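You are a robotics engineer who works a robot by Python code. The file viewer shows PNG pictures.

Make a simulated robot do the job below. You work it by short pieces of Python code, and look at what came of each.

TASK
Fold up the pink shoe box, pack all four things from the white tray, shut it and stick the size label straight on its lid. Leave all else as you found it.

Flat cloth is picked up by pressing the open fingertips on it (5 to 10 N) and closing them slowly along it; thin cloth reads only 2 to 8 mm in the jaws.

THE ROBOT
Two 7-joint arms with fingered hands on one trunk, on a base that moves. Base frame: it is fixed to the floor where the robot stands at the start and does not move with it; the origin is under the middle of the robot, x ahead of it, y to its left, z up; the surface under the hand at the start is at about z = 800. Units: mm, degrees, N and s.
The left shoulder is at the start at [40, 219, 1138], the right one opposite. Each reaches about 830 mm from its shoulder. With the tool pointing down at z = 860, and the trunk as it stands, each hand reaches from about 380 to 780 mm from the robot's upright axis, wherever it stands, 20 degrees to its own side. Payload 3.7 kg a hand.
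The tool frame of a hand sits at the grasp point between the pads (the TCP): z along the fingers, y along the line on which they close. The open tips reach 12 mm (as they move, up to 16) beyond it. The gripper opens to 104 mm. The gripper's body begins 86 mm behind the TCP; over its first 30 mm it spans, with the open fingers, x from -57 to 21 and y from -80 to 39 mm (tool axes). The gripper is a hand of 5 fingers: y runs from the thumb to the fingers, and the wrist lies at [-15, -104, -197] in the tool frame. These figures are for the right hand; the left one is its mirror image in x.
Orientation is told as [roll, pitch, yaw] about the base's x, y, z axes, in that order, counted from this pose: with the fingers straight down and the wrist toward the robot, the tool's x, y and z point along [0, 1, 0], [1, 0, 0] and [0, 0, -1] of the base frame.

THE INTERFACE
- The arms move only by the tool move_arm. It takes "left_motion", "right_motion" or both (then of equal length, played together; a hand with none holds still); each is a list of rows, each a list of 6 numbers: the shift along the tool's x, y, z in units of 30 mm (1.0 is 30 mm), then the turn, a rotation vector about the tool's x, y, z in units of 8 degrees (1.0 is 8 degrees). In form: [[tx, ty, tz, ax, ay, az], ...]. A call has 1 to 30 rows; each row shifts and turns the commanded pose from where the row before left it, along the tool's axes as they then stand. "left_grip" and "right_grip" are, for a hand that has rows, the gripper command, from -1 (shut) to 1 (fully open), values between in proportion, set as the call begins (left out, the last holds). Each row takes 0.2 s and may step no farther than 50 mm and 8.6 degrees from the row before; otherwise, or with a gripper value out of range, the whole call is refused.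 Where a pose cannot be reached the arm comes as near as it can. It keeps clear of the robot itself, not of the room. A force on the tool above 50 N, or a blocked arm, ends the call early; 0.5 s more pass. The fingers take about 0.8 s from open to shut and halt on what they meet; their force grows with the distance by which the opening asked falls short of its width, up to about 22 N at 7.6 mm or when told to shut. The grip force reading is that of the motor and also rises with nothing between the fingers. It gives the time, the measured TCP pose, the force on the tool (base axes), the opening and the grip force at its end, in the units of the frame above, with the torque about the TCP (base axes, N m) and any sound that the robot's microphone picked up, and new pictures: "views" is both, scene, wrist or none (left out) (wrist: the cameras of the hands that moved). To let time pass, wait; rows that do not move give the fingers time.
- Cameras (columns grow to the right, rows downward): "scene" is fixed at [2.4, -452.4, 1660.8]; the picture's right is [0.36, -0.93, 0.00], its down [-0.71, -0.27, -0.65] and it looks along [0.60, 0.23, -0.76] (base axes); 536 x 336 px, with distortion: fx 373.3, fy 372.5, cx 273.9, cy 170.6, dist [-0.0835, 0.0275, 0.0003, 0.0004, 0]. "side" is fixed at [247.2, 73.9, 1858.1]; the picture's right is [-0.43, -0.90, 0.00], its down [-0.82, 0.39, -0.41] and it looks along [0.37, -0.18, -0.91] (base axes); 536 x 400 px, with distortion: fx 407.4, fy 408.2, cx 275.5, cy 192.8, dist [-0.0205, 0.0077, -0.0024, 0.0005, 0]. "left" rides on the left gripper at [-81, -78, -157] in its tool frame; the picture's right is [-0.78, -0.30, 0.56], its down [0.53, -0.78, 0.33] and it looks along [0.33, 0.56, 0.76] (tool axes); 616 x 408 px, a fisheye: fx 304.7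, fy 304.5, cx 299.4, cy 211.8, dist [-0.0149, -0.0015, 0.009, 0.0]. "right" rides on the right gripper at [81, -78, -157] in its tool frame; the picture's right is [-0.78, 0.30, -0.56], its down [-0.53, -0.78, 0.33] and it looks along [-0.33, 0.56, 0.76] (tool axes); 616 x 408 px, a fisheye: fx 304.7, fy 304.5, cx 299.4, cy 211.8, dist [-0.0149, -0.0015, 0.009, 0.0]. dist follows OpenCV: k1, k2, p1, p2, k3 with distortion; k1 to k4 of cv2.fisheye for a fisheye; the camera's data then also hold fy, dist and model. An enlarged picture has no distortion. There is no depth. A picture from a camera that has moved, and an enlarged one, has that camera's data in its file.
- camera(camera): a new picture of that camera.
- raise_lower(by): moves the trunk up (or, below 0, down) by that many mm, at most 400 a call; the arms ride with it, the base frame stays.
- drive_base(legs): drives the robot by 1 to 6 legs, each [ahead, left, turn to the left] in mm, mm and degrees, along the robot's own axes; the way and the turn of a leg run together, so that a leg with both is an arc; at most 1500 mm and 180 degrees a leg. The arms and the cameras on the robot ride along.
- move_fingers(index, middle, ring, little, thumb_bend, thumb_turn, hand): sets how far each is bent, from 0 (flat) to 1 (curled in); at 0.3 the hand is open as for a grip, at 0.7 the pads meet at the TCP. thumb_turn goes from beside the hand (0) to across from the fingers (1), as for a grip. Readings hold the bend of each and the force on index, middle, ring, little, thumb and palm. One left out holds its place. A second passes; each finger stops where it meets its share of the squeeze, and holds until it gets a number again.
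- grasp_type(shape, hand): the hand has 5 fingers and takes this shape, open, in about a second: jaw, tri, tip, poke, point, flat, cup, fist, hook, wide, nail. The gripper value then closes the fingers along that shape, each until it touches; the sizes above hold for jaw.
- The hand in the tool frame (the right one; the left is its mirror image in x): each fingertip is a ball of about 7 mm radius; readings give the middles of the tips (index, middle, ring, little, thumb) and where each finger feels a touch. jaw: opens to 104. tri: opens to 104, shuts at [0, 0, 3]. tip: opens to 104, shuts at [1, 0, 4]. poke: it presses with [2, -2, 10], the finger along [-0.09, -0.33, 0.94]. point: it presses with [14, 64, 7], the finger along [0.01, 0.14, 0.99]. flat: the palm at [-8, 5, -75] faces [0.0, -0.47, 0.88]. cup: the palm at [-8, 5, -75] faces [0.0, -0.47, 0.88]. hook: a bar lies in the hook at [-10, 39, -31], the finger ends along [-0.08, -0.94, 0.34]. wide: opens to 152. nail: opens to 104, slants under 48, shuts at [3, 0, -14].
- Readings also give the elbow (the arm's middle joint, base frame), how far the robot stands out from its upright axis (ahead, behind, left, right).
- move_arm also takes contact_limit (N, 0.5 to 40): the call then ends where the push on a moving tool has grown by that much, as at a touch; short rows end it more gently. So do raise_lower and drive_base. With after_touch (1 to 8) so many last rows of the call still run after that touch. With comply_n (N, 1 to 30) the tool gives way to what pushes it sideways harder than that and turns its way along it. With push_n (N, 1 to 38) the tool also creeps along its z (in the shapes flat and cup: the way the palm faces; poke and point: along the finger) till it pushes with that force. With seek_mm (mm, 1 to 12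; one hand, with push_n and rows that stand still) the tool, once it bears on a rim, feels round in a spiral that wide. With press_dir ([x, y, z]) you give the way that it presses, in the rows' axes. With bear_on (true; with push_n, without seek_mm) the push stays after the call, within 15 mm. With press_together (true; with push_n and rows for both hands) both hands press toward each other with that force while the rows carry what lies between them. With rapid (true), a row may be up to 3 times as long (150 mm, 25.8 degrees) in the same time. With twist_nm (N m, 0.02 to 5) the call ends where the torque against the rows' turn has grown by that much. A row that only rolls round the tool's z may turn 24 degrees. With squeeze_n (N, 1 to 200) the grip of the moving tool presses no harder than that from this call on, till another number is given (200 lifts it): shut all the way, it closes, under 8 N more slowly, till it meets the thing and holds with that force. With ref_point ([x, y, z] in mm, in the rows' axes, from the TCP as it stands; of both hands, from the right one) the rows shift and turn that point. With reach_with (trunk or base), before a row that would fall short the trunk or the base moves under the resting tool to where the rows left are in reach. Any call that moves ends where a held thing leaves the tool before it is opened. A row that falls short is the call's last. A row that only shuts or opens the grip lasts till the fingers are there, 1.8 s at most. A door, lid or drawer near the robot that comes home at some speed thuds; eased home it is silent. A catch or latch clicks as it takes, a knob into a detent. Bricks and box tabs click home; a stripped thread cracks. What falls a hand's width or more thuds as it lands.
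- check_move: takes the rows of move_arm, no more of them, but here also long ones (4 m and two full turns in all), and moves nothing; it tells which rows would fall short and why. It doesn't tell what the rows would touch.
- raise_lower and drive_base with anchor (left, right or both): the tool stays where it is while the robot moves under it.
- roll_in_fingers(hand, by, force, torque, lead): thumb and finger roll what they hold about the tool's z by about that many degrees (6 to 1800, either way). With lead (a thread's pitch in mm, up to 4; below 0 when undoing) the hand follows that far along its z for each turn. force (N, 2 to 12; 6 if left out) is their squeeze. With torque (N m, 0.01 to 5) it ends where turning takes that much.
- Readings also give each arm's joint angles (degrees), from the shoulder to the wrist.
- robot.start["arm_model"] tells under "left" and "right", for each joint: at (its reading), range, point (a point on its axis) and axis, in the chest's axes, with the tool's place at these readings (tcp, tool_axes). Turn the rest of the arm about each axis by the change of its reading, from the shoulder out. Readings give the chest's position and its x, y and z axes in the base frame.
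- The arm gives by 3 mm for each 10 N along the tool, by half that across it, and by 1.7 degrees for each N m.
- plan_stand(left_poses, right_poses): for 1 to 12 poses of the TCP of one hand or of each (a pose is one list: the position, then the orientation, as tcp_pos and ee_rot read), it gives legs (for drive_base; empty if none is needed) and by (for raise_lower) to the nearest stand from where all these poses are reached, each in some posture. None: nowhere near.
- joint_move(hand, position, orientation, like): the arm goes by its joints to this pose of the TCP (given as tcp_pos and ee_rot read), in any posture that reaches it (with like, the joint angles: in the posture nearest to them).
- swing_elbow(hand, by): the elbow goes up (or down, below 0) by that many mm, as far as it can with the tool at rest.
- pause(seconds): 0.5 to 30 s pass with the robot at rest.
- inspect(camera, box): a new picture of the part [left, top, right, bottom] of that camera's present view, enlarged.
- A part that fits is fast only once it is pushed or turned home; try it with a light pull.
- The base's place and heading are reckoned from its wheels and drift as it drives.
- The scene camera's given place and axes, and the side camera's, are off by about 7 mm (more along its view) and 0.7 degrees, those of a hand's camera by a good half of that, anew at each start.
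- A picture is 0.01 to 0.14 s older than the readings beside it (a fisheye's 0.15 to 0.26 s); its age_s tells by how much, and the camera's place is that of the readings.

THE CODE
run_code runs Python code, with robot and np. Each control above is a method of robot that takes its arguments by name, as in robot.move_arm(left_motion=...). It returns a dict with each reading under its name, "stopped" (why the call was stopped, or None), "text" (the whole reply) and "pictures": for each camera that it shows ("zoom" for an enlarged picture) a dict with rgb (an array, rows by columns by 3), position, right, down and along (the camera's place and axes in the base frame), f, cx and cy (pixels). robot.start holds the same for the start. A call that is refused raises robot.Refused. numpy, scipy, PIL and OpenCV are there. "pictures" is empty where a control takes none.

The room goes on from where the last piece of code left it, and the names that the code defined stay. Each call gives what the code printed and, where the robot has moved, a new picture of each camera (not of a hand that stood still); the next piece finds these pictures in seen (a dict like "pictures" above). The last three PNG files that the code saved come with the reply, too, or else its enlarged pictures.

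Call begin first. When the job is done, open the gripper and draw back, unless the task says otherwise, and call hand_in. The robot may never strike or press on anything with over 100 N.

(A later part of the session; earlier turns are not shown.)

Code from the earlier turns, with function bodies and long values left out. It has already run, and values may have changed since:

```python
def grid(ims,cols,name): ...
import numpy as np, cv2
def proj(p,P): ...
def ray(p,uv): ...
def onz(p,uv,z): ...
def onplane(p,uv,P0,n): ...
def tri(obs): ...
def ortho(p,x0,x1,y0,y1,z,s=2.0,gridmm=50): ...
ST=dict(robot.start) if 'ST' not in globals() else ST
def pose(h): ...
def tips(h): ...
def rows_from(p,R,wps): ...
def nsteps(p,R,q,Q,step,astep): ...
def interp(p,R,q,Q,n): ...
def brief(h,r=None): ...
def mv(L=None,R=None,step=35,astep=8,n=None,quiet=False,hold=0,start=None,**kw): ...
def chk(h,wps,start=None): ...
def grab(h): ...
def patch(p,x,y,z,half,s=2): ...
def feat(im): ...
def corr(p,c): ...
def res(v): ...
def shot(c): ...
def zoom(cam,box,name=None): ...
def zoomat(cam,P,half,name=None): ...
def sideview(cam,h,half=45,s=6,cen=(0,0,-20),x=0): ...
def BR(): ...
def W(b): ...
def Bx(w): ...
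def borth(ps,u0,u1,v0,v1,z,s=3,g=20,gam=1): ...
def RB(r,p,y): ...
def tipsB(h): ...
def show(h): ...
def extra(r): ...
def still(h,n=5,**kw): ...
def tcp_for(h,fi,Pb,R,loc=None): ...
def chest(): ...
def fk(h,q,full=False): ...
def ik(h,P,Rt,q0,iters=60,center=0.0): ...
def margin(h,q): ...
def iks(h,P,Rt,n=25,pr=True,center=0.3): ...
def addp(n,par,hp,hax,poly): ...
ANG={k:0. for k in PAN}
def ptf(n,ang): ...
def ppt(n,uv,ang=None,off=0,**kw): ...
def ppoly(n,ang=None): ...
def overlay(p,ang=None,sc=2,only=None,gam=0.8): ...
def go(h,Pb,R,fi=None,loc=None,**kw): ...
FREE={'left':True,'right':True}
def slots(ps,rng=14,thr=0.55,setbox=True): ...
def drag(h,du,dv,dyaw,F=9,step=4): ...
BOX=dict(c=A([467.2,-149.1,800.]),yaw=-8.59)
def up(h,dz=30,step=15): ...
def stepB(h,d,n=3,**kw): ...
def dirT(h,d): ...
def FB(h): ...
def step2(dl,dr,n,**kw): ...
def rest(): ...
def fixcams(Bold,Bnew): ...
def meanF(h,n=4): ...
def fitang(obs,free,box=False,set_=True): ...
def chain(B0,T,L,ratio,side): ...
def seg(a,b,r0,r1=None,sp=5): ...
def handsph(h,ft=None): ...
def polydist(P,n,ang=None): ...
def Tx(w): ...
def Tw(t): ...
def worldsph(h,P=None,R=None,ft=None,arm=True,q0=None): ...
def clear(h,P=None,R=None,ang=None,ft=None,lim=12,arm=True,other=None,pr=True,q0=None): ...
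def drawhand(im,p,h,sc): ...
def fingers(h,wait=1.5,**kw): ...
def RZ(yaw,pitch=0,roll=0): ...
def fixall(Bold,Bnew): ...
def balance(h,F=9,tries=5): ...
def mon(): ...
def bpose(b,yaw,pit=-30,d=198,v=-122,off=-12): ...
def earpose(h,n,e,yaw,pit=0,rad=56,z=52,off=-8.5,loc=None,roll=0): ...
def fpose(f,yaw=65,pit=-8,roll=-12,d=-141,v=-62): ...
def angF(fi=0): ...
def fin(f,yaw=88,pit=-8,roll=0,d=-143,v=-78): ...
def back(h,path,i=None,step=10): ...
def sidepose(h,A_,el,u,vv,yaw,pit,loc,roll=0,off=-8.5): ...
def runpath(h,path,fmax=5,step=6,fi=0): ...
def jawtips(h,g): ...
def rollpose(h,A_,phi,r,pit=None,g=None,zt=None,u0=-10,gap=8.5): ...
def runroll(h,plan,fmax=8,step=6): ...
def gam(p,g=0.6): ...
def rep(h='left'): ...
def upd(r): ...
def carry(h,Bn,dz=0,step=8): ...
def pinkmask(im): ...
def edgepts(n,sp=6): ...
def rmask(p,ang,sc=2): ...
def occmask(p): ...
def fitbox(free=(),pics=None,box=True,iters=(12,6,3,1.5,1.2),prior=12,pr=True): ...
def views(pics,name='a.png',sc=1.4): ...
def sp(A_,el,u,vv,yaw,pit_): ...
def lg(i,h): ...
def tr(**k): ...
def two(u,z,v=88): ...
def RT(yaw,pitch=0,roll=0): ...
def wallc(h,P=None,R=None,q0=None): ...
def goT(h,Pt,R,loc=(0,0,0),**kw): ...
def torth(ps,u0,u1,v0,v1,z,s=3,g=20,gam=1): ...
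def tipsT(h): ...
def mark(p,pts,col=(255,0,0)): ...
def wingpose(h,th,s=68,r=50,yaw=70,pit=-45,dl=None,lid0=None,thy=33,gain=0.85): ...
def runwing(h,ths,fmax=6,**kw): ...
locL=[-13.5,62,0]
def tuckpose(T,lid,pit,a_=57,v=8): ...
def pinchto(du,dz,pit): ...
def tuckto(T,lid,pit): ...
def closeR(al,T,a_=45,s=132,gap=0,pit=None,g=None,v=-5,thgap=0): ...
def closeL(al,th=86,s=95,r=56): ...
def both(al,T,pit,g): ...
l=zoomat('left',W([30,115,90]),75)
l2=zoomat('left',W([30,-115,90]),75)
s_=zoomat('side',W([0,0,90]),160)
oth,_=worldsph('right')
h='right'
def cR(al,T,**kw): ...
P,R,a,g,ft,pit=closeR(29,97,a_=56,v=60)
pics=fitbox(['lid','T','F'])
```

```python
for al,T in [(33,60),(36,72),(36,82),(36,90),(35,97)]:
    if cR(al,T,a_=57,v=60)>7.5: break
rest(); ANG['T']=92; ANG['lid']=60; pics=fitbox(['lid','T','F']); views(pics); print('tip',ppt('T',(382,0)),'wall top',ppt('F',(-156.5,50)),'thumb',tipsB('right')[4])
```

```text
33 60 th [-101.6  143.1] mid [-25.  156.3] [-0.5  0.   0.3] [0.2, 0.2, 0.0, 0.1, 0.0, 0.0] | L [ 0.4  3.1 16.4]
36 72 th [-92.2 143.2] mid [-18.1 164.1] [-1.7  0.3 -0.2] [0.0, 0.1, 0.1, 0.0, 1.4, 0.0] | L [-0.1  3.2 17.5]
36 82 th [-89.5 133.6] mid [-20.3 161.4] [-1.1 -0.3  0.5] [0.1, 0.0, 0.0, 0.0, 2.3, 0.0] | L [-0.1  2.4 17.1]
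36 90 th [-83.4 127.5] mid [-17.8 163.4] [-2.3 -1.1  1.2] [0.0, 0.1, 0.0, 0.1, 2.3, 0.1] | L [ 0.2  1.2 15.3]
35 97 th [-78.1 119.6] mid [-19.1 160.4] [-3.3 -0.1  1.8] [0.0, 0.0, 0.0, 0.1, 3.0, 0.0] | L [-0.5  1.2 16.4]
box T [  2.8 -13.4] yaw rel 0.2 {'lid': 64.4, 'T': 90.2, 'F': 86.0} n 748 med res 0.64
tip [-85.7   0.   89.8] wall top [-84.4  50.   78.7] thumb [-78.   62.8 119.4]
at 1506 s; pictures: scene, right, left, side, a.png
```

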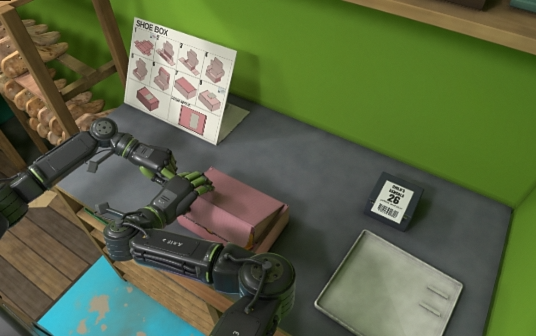

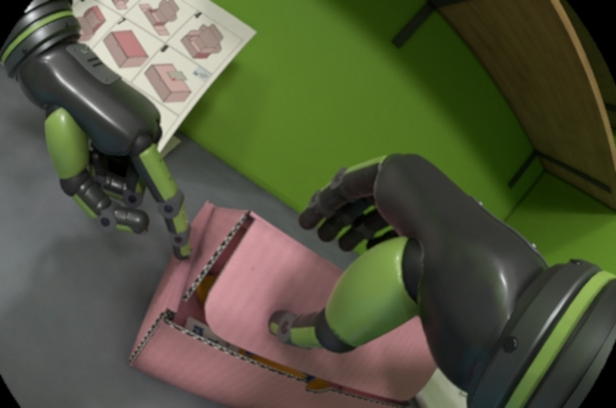

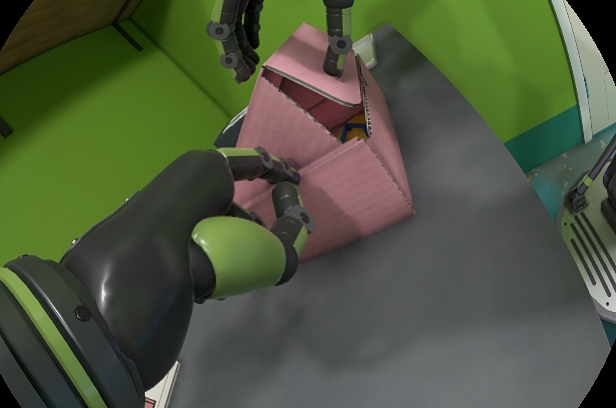

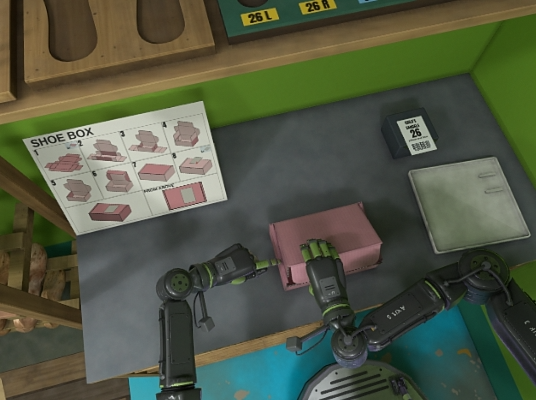

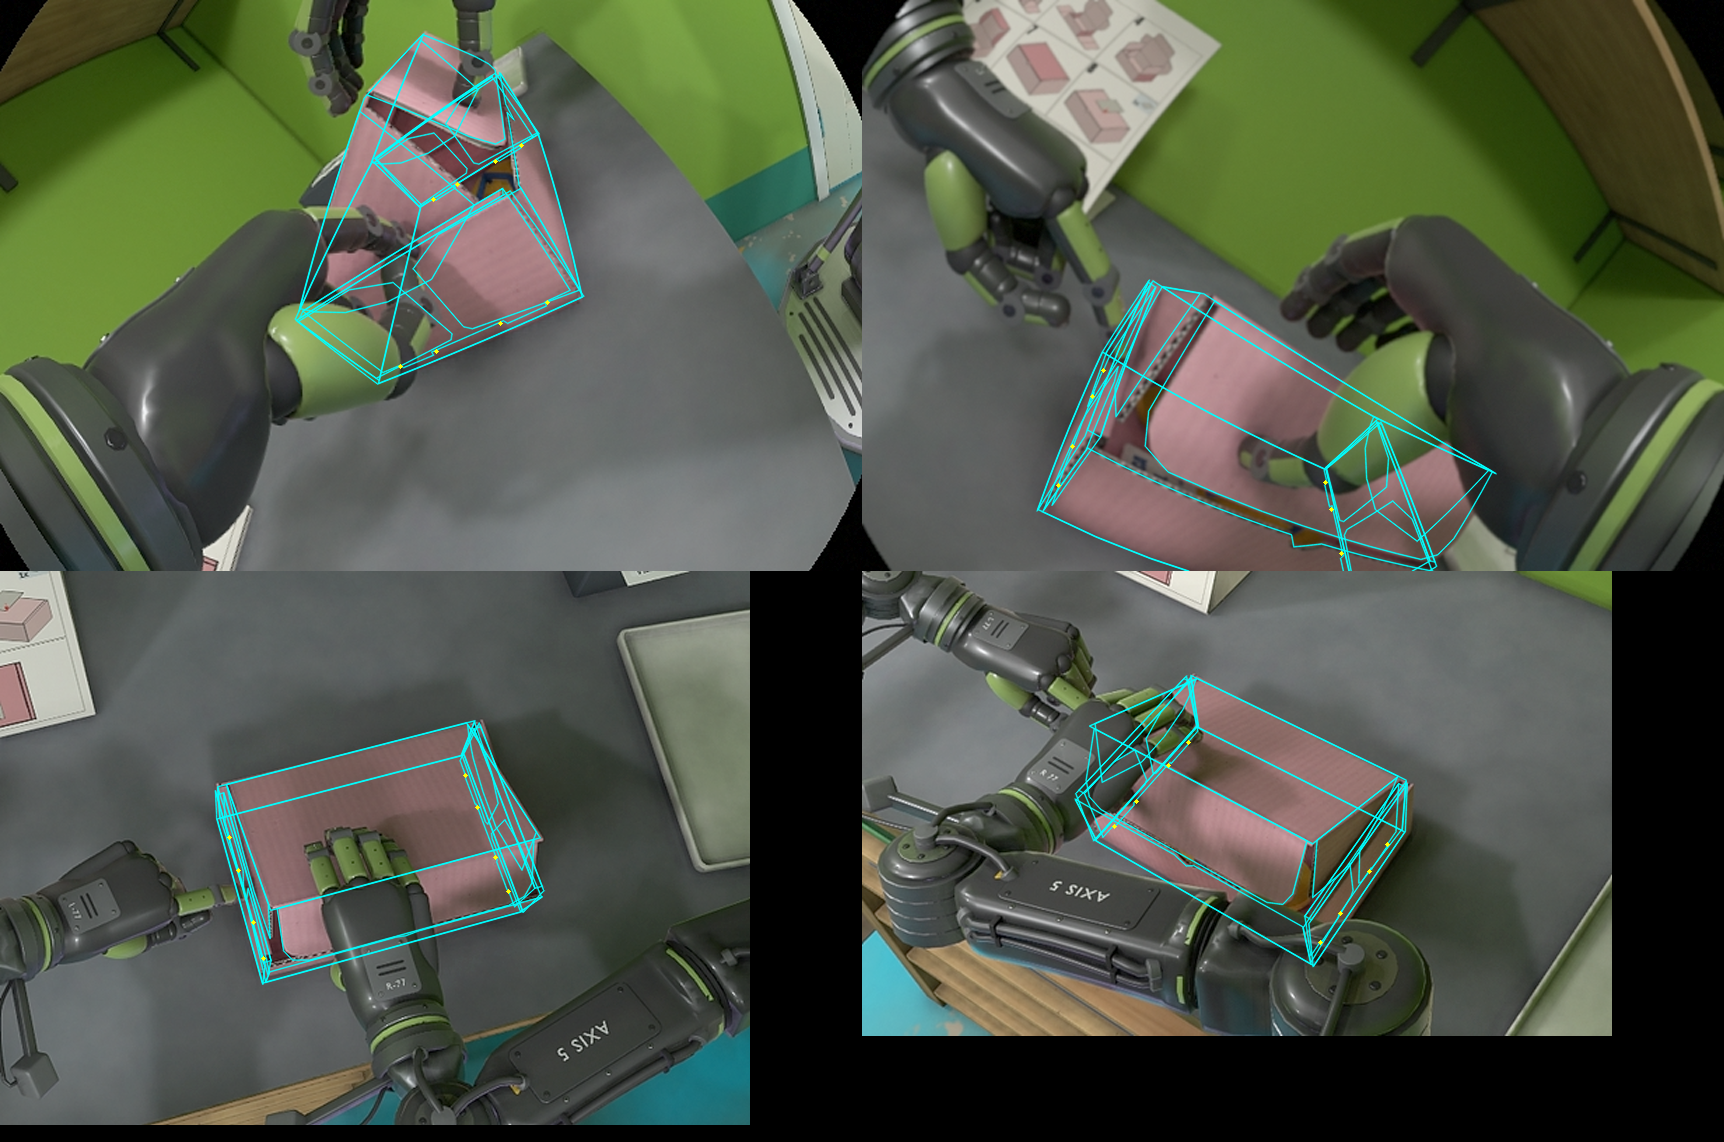

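```python
stepB('right',[4.5,0,-0.5],3); still('right',2); print(tipsB('right')[4],FB('right'),ST['right_finger forces'])
rest(); ANG['T']=95; pics=fitbox(['lid','T','F']); print('tip',ppt('T',(382,0)),'wall top',ppt('F',(-156.5,50)))
l=zoomat('left',W([-80,60,85]),55); s_=zoomat('scene',W([-80,-70,85]),70); z=zoomat('right',W([-80,80,85]),55)
grid([gam(l['rgb']),gam(s_['rgb']),gam(z['rgb'])],3,'a.png')
```

```text
[-69.1  62.5 120.4] [-2.9 -0.3  0.9] [0.0, 0.0, 0.1, 0.0, 3.0, 0.0]
box T [  3.3 -12.8] yaw rel -0.0 {'lid': 62.6, 'T': 98.3, 'F': 85.3} n 742 med res 0.69
tip [-76.2   0.   90.7] wall top [-85.4  50.   78.6]
at 1509 s; pictures: scene, right, side, a.png
```

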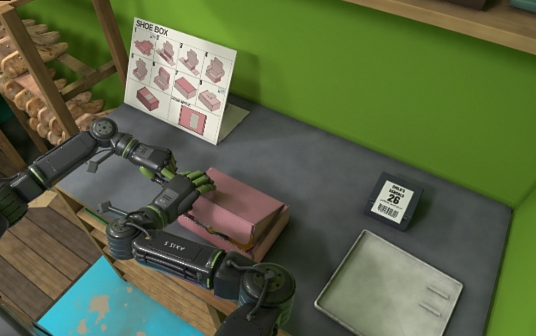

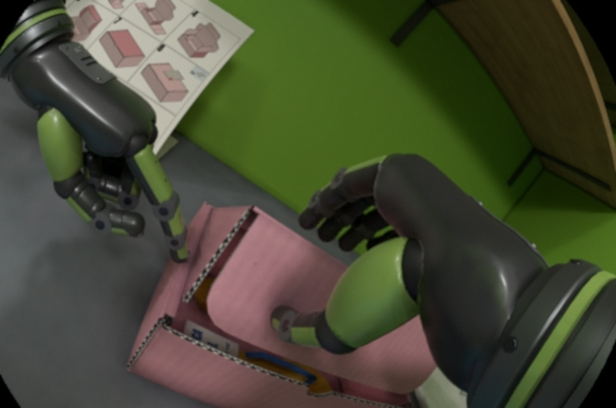

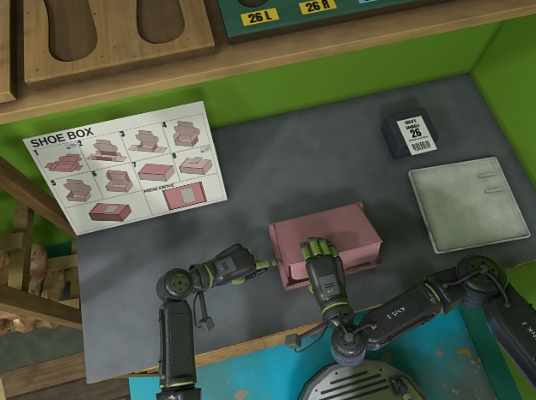

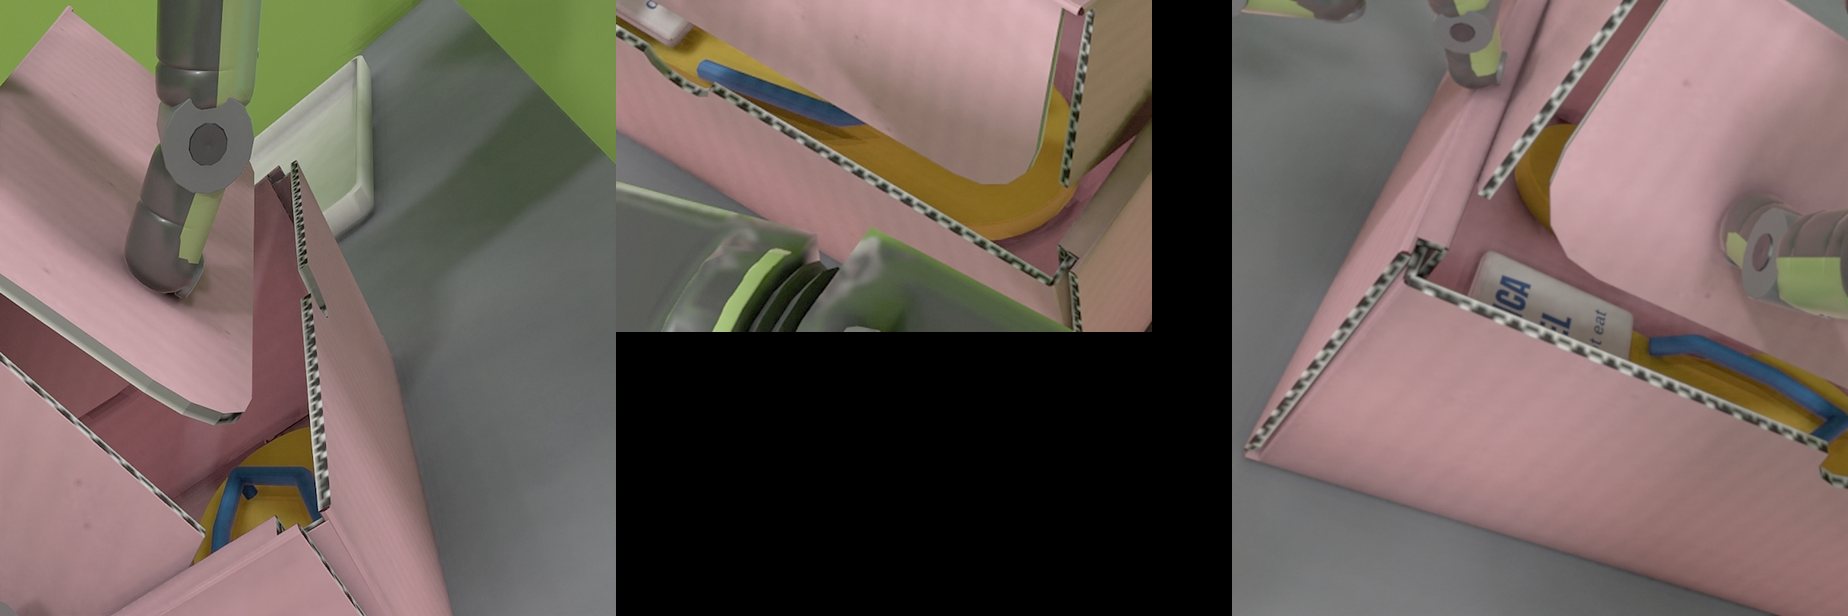

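```python
for al,T in [(30,97),(26,96),(21,93)]:
    if cR(al,T,a_=42,v=60)>7.5: break
cR(19,90,a_=36,v=60,thgap=4); cR(17,85,a_=28,v=60,thgap=22)
rest(); ANG['T']=88; pics=fitbox(['lid','T','F']); views(pics); print('tip',ppt('T',(382,0)),'wall top',ppt('F',(-156.5,50)))
```

```text
30 97 th [-73.  120.4] mid [-26.7 150.8] [0.  1.4 1.3] [1.8, 1.5, 0.5, 0.0, 3.4, 0.0] | L [ 0.5  2.8 16.2]
26 96 th [-79.1 109.1] mid [-33.5 142.8] [-0.4 -0.3  1.7] [0.5, 0.8, 0.2, 0.1, 1.8, 0.1] | L [-1.4  2.5 15.7]
21 93 th [-79.8 103.2] mid [-32.8 142.7] [-1.5 -0.1 11.2] [4.7, 3.6, 1.8, 0.4, 6.4, 0.0] | L [ 1.6  0.5 16. ]
19 90 th [-79.6 109.1] mid [-30.2 141.9] [ 1.5  0.5 22. ] [9.0, 7.9, 2.3, 0.9, 0.1, 0.1] | L [ 1.9  2.8 14.9]
17 85 th [-94.4 123.4] mid [-30.6 142.3] [17.8  3.  45.8] [13.5, 30.0, 4.6, 0.0, 0.1, 0.0] | L [ 1.3  2.2 16.7]
box T [  1.4 -12. ] yaw rel 0.0 {'lid': 68.5, 'T': 87.5, 'F': 84.6} n 758 med res 0.80
tip [-89.    0.   79.2] wall top [-86.2  50.   78.6]
at 1518 s; pictures: scene, right, left, side, a.png
```

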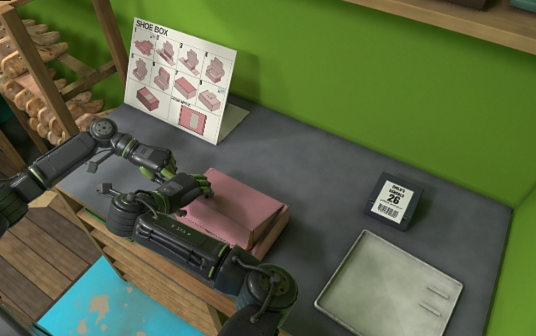

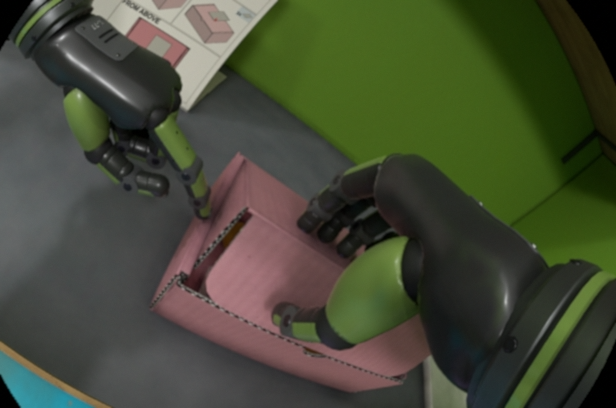

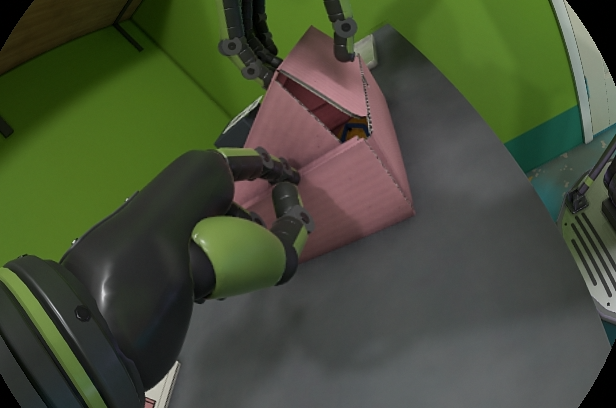

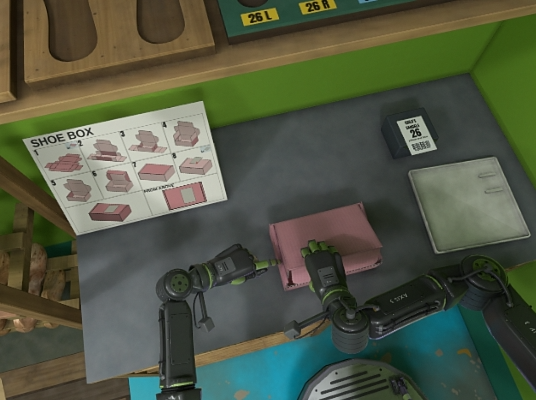

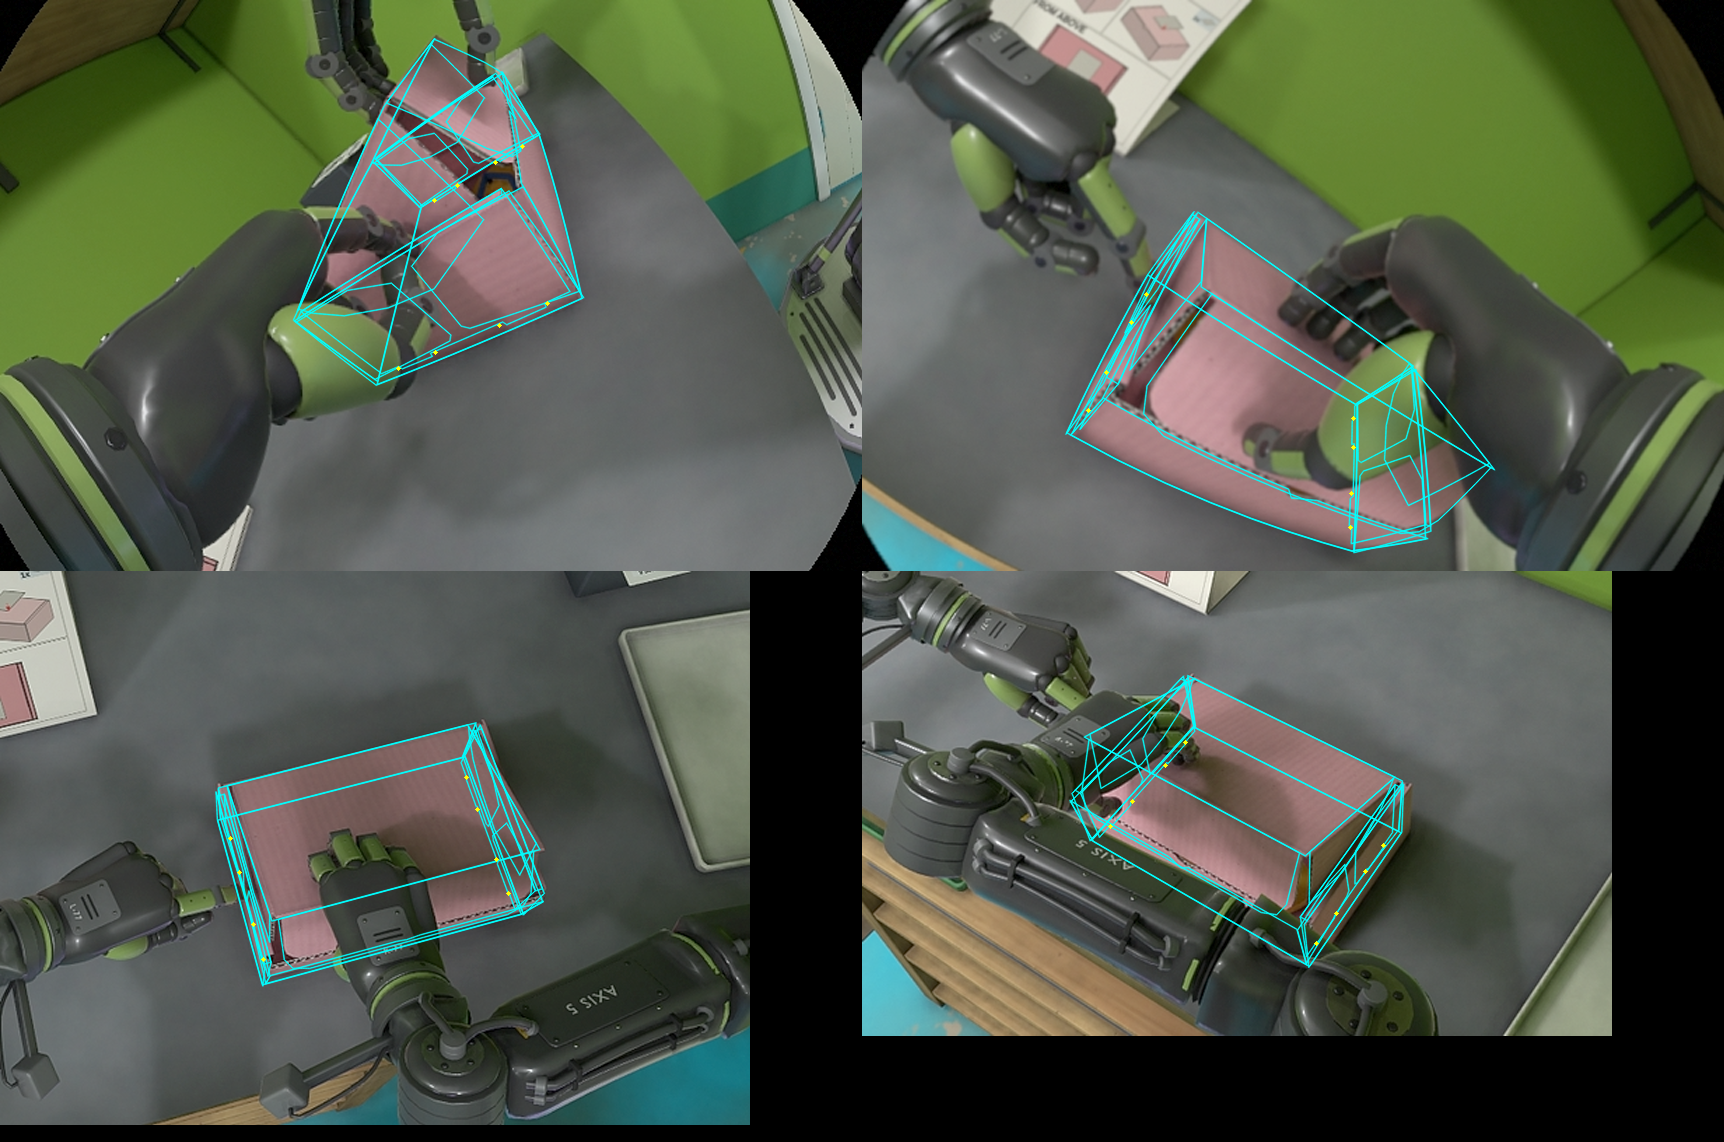

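```python
l0=zoomat('left',W([-80,60,85]),55)
P,R,a,g,ft,pit=closeR(24.5,88,a_=28,v=60,thgap=22); mv(R=(P,R),step=5,quiet=True,hold=2); print(FB('right'),ST['right_finger forces'],tipsB('right')[1]); rest()
l=zoomat('left',W([-80,60,85]),55); s_=zoomat('scene',W([-70,-90,85]),70); z=zoomat('right',W([-80,80,85]),55); z2_=zoomat('right',W([-80,-20,80]),55); s2=zoomat('side',W([-60,-90,85]),70)
grid([gam(l0['rgb']),gam(l['rgb']),gam(z['rgb']),gam(z2_['rgb']),gam(s_['rgb']),gam(s2['rgb'])],3,'a.png')
```

```text
STOPPED: stopped in row 3 (right hand): the force on the tool passed its limit at 51 N (the readings are from after the stop); the commanded pose is now the me
  > stops so far: 1, the hardest at 51 N
[-0.4 -1.   1.7] [0.0, 1.8, 0.1, 0.1, 1.2, 0.0] [-49.   48.9 141.1]
at 1519 s; hardest force stop 51 N; pictures: scene, right, side, a.png
```

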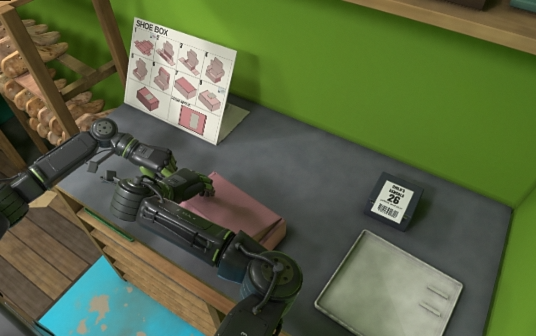

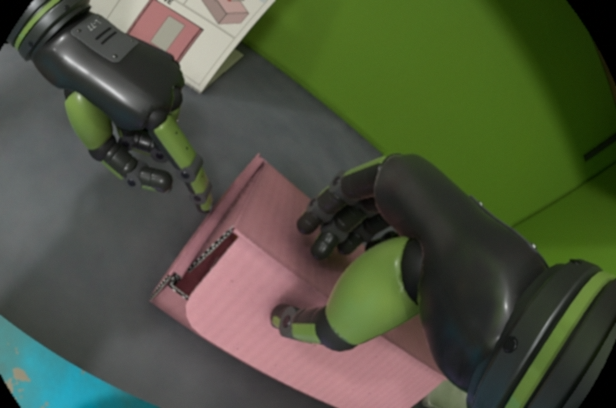

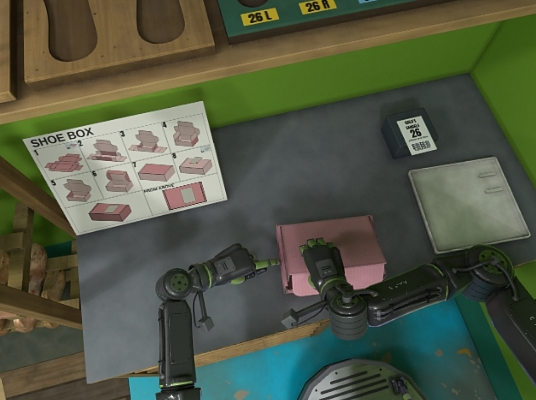

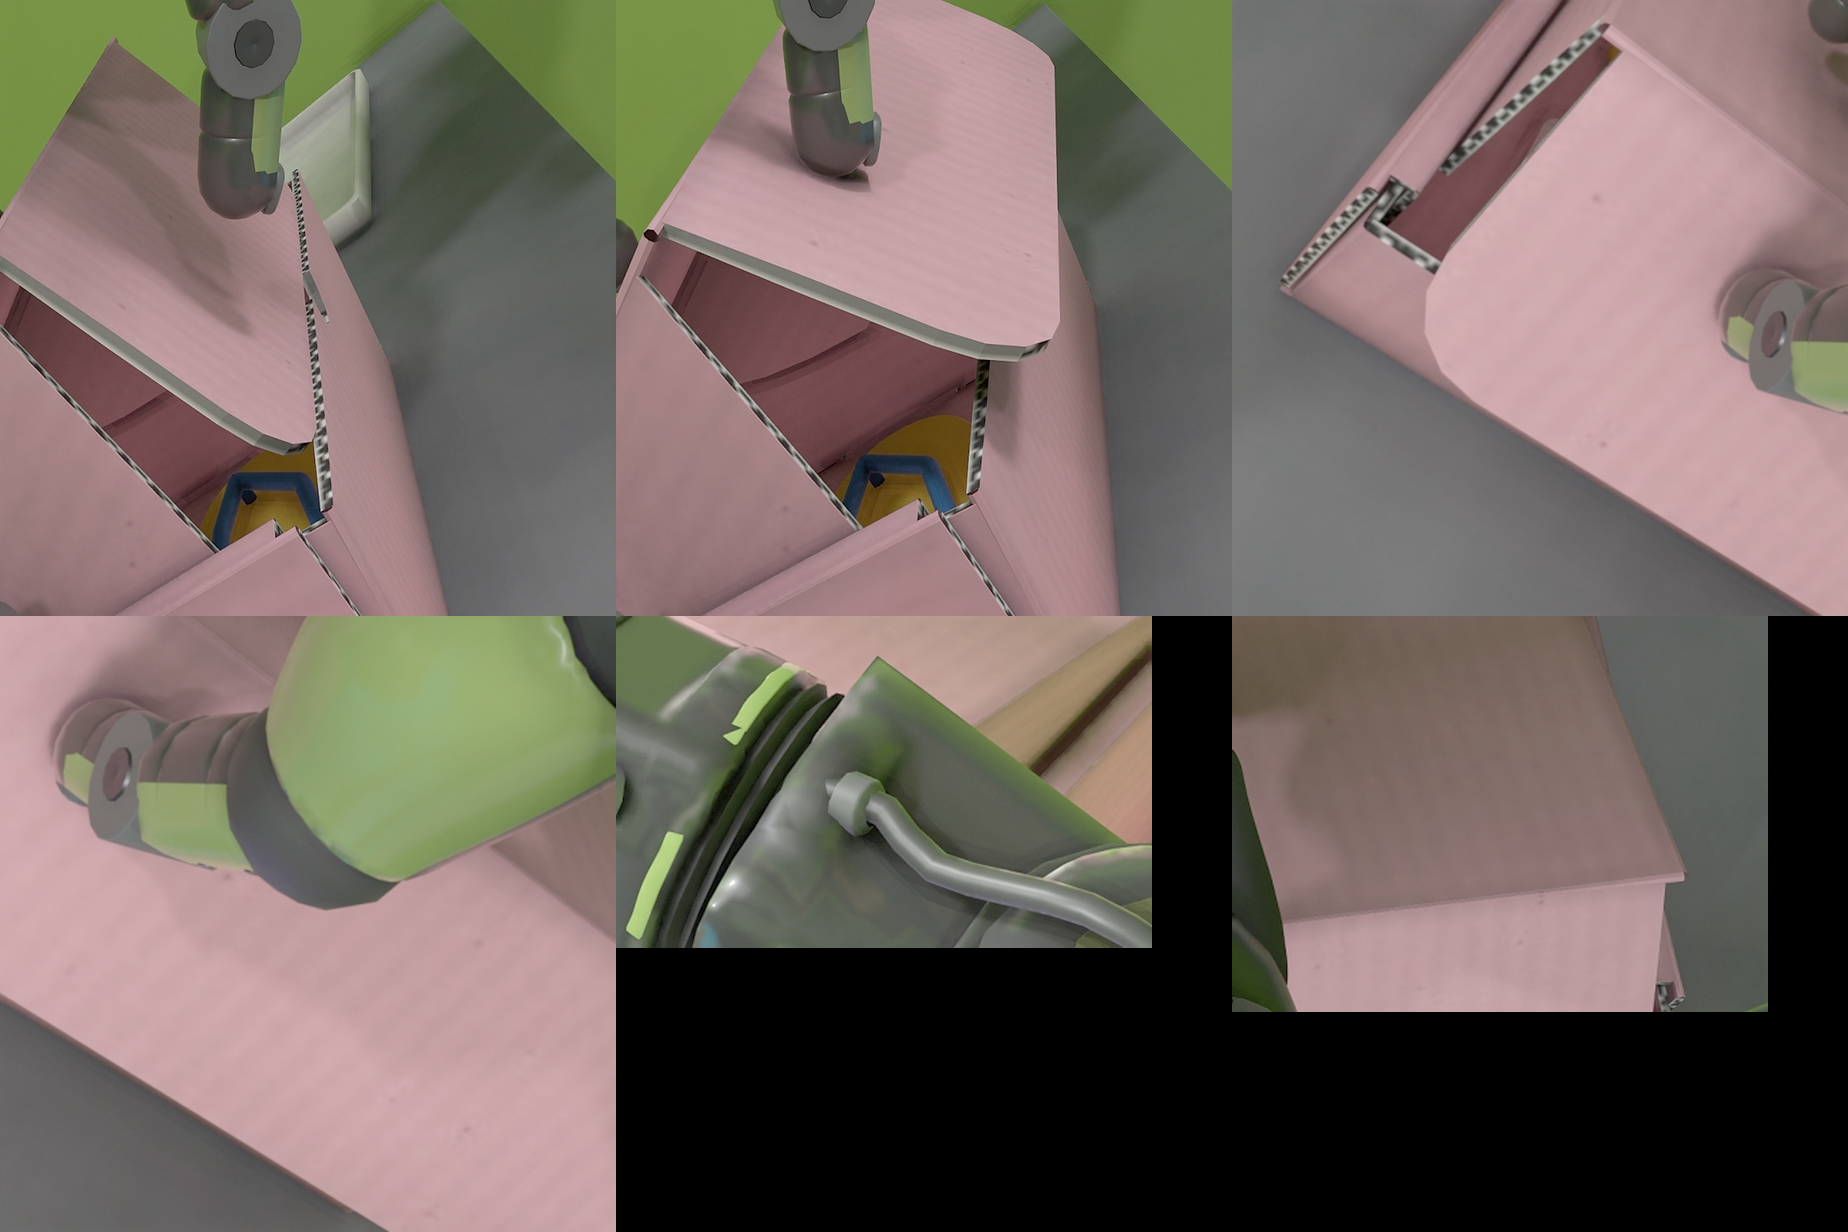

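```python
print('L',FB('left'),ST['left_finger forces'],tipsB('left')[0],ST['left_touch'][0])
BOX['yaw']-=8; BOX['c']=W([-12,-8,0]); ANG['T']=66; ANG['lid']=66
pics=fitbox(['lid','T'],iters=(16,10,6,3,1.5,1.2)); pics=fitbox(['lid','T','F','B'],pics=pics); views(pics); print(tipsB('left')[0],tipsB('right'))
```

```text
L [ 0.1  0.2 -0.5] [0.6, 0.0, 0.0, 0.1, 0.1, 0.0] [-15.8 126.2  81.6] [-19.8, 67.3, 5.1]
box T [-20.7 -17.3] yaw rel -7.5 {'lid': 69.4, 'T': 70.8} n 636 med res 0.61
box T [-21.6 -17.2] yaw rel -7.8 {'lid': 71.1, 'T': 69.0, 'F': 86.3, 'B': 85.4} n 685 med res 0.38
[-10.6 131.1  81.6] [[-17.   69.  141.4]
 [-17.7  51.9 139.8]
 [-11.6  37.2 145.2]
 [ -9.7  21.5 156.3]
 [-77.9  55.2 130.3]]
at 1519 s; pictures: a.png
```

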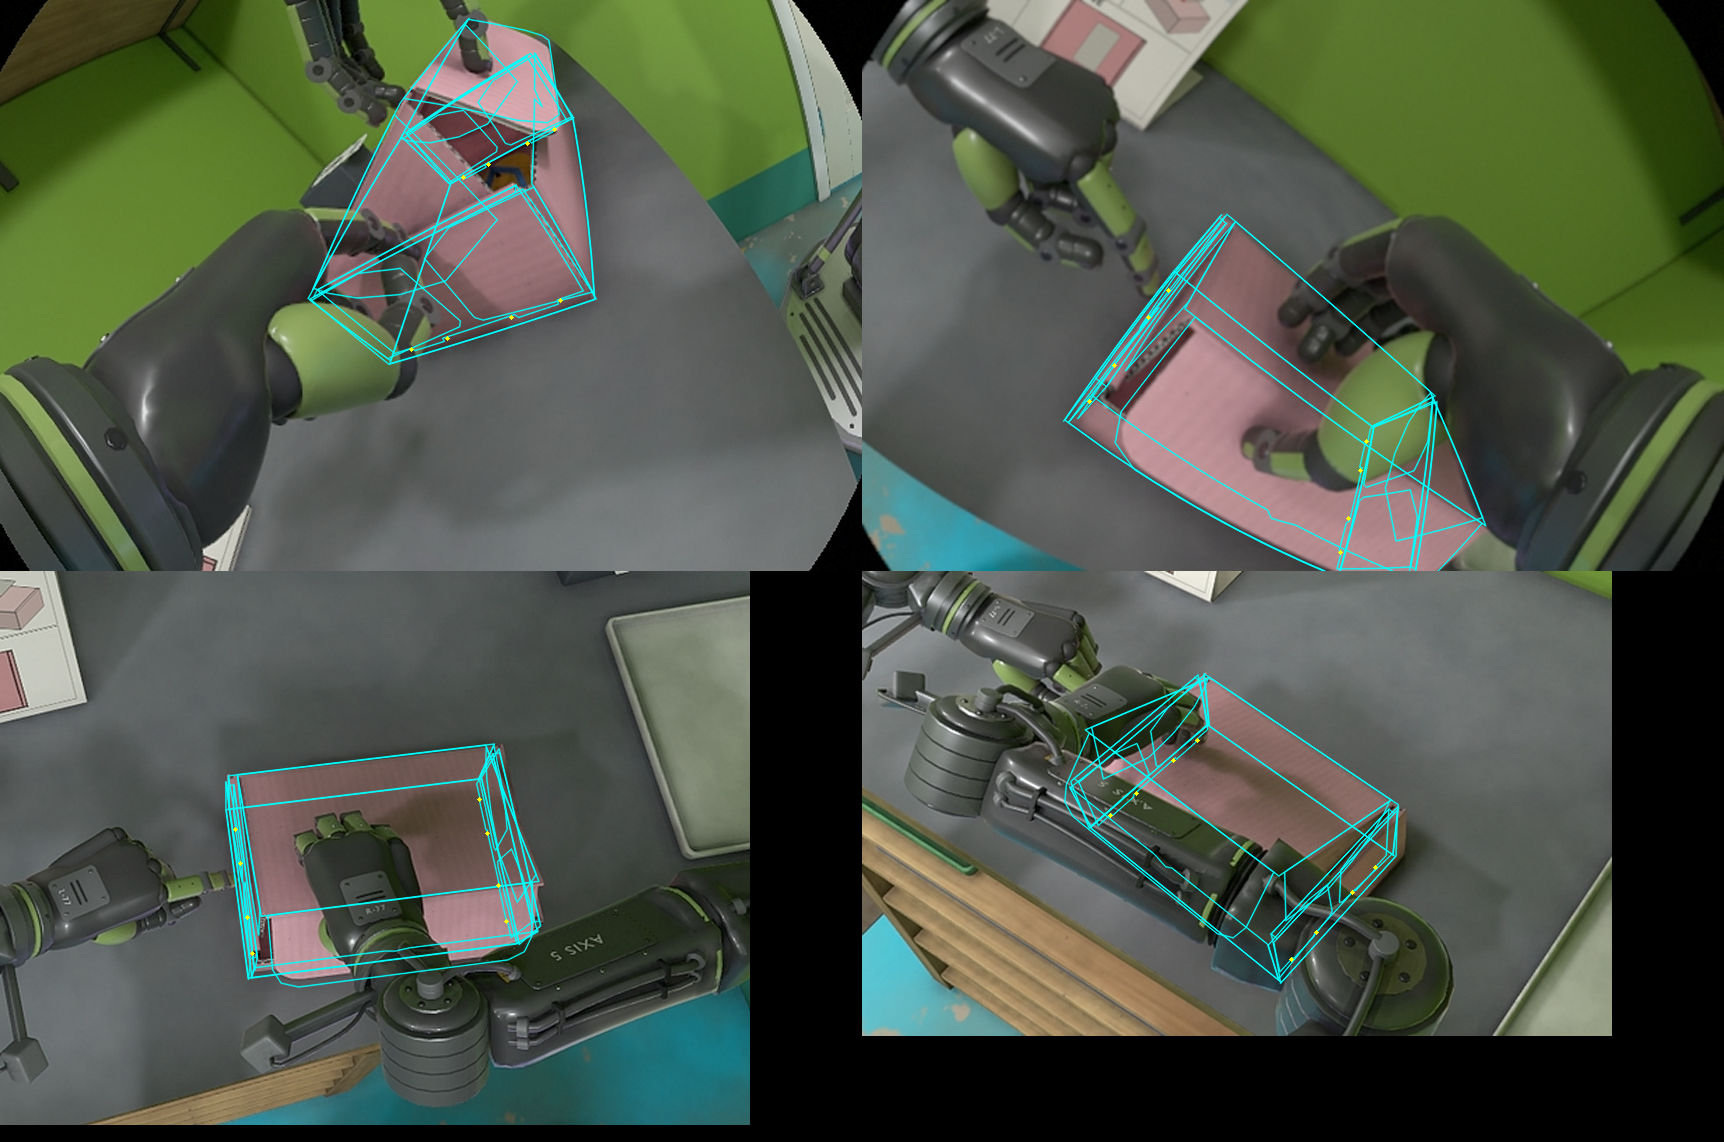

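```python
h='left'; R=RZ(-75,-22); FREE[h]=True
go(h,[-14,134,98],R,loc=locL,step=6); go(h,[-20,121.5,96],R,loc=locL,step=5)
r=stepB(h,[0,0,-14],10,contact_limit=2); print(tipsB(h)[0],FB(h),ST['left_touch'][0])
still(h,6,push_n=14,bear_on=True,press_dir=dirT(h,[0,0,-1])); print(tipsB(h)[0],FB(h),ST['left_finger forces'])
def cG(al,T,lim=6.5,**kw):
    if cR(al,T,**kw)>lim: raise RuntimeError('force guard')
ANG['B']=86.3
cG(28,66,a_=40,v=58,thgap=3); cG(33,64,a_=55,v=58,thgap=3)
for al,T in [(36,72),(37,82),(37,90),(37,97),(36.5,103)]: cG(al,T,a_=57,v=58)
rest(); ANG['T']=96; ANG['lid']=62; pics=fitbox(['lid','T','F']); print('tip',ppt('T',(382,0)),'wall top',ppt('F',(-156.5,50)),'thumb',tipsB('right')[4])
l=zoomat('left',W([-80,60,85]),55); z=zoomat('right',W([-80,80,85]),55); grid([overlay(l,sc=1),overlay(z,sc=1)],2,'a.png')
```

```text
> stops so far: 1, the hardest at 51 N
  > stops so far: 1, the hardest at 51 N
STOPPED: stopped in row 9 (left hand): the force on the tool changed by as much as was asked; the commanded pose now lies on the row's line, as far along as th
  > stops so far: 1, the hardest at 51 N
[-21.2 120.3  88.1] [0.2 0.5 1.8] [-13.4, 61.8, 6.4]
  > stops so far: 1, the hardest at 51 N
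[-20.1 117.6  86.1] [-0.8  3.4 12.4] [13.8, 0.0, 0.1, 0.0, 0.1, 0.1]
  > stops so far: 1, the hardest at 51 N
28 66 th [-90.1 134.8] mid [-29.2 147.5] [-0.5  0.2 -0.6] [0.0, 0.1, 0.0, 0.0, 0.0, 0.1] | L [-0.1  3.  16.5]
  > stops so far: 1, the hardest at 51 N
33 64 th [-97.  144.5] mid [-20.7 157.6] [ 0.3 -0.   0.6] [0.0, 0.1, 0.0, 0.0, 0.1, 0.0] | L [ 0.4  1.9 13.8]
  > stops so far: 1, the hardest at 51 N
36 72 th [-92.7 143. ] mid [-17.9 163.3] [-0.7 -0.2  0.1] [0.0, 0.0, 0.0, 0.0, 0.0, 0.1] | L [-0.6  1.4 14.5]
  > stops so far: 1, the hardest at 51 N
37 82 th [-83.5 135.4] mid [-14.3 162.2] [-0.4 -0.   1.1] [0.0, 0.1, 0.0, 0.0, 0.9, 0.0] | L [ 0.   2.4 13.1]
  > stops so far: 1, the hardest at 51 N
37 90 th [-81.8 129.9] mid [-16.8 165.3] [-0.5 -0.2  0.4] [0.0, 0.0, 0.1, 0.0, 1.1, 0.1] | L [-0.6  4.4 13.2]
  > stops so far: 1, the hardest at 51 N
37 97 th [-76.7 124. ] mid [-14.8 163.9] [-1.1  0.3  2.1] [0.0, 0.0, 0.0, 0.0, 1.6, 0.1] | L [-0.5  3.  12.5]
  > stops so far: 1, the hardest at 51 N
36.5 103 th [-72.5 120. ] mid [-15.7 165. ] [-2.3  0.9  1.3] [0.1, 0.0, 0.0, 0.0, 2.4, 0.0] | L [ 0.4  2.8 13.3]
box T [-19.3 -18.1] yaw rel -8.0 {'lid': 63.9, 'T': 94.5, 'F': 85.5} n 744 med res 0.52
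tip [-79.8   0.   90.8] wall top [-85.   50.   78.7] thumb [-74.3  57.3 120.4]
at 1536 s; pictures: scene, right, left, side, a.png
```

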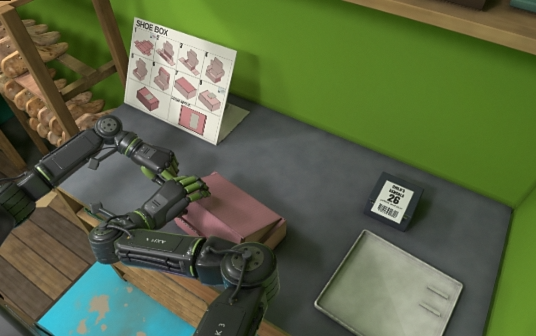

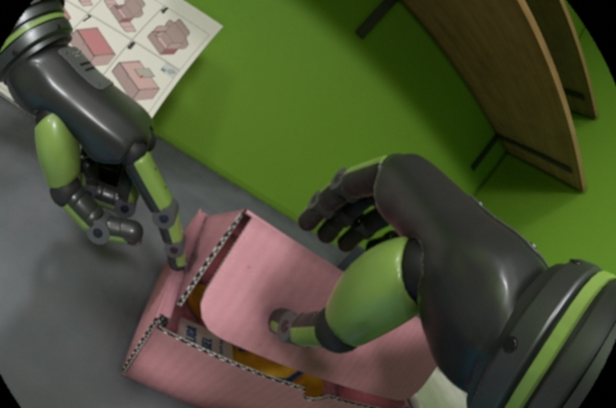

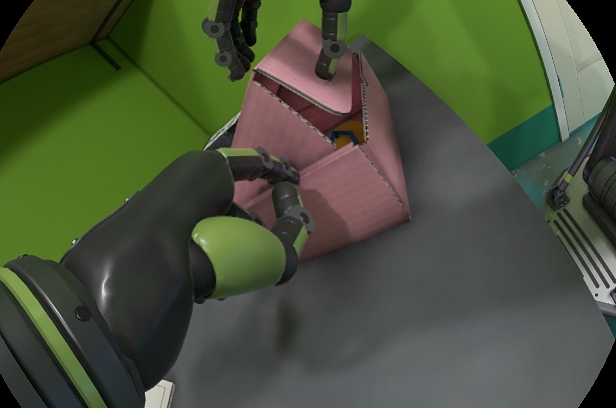

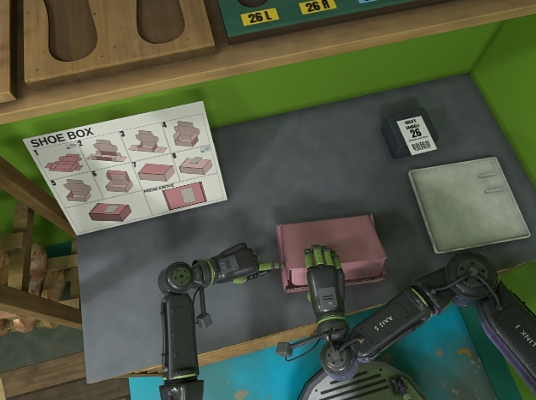

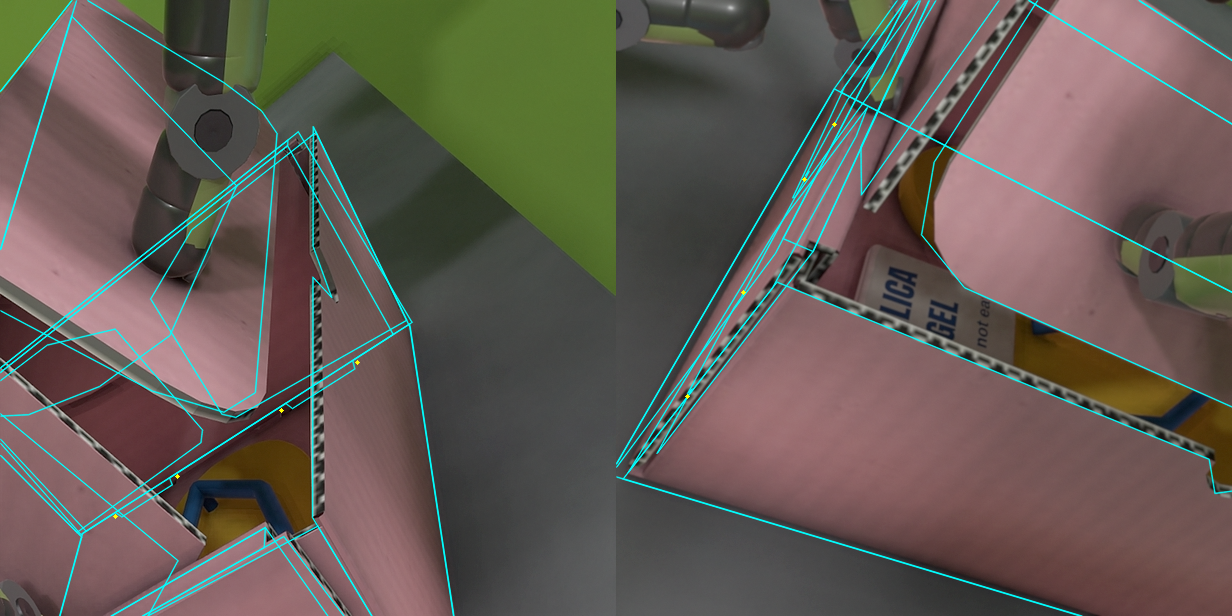

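```python
_ex=extra
def extra(r):
    r=dict(r); r['text']='\n'.join(l for l in r['text'].split('\n') if 'stops so far' not in l); _ex(r)
for al,T in [(31,101),(28.5,102),(26,102),(24,101),(22,99)]: cG(al,T,a_=42,v=58,lim=5.5)
rest(); ANG['T']=95; pics=fitbox(['lid','T','F']); print('tip',ppt('T',(382,0)),'wall top',ppt('F',(-156.5,50)),'thumb',tipsB('right')[4])
l=zoomat('left',W([-80,60,85]),55); z=zoomat('right',W([-80,80,85]),55); grid([gam(l['rgb']),gam(z['rgb'])],2,'a.png')
```

```text
31 101 th [-71.1 119.8] mid [-24.4 154. ] [-3.2  0.4  2.2] [0.5, 0.0, 0.2, 0.1, 3.6, 0.0] | L [-1.1  2.7 12.8]
28.5 102 th [-69.6 115.1] mid [-26.3 148.9] [-2.6 -0.4  1.8] [0.6, 0.1, 0.4, 0.0, 2.7, 0.1] | L [ 0.9  4.5 13.3]
26 102 th [-73.2 106.6] mid [-30.6 143.6] [-1.7  0.7  0.9] [0.2, 0.1, 0.2, 0.0, 2.2, 0.0] | L [-1.1  3.2 14. ]
24 101 th [-74.9 101.9] mid [-32.8 139.4] [-1.3  0.4  1.5] [0.5, 0.0, 0.5, 0.0, 2.5, 0.0] | L [-0.5  2.9 14. ]
22 99 th [-77.1  96.1] mid [-36.2 135.6] [-2.7  0.2  1.9] [0.1, 0.2, 0.1, 0.0, 3.0, 0.1] | L [-0.5  3.  14.2]
box T [-18.6 -19.1] yaw rel -7.8 {'lid': 72.8, 'T': 86.0, 'F': 85.6} n 789 med res 0.58
tip [-89.5   0.   69.1] wall top [-85.   50.   78.7] thumb [-77.9  60.8  96. ]
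at 1542 s; pictures: scene, right, left, side, a.png
```

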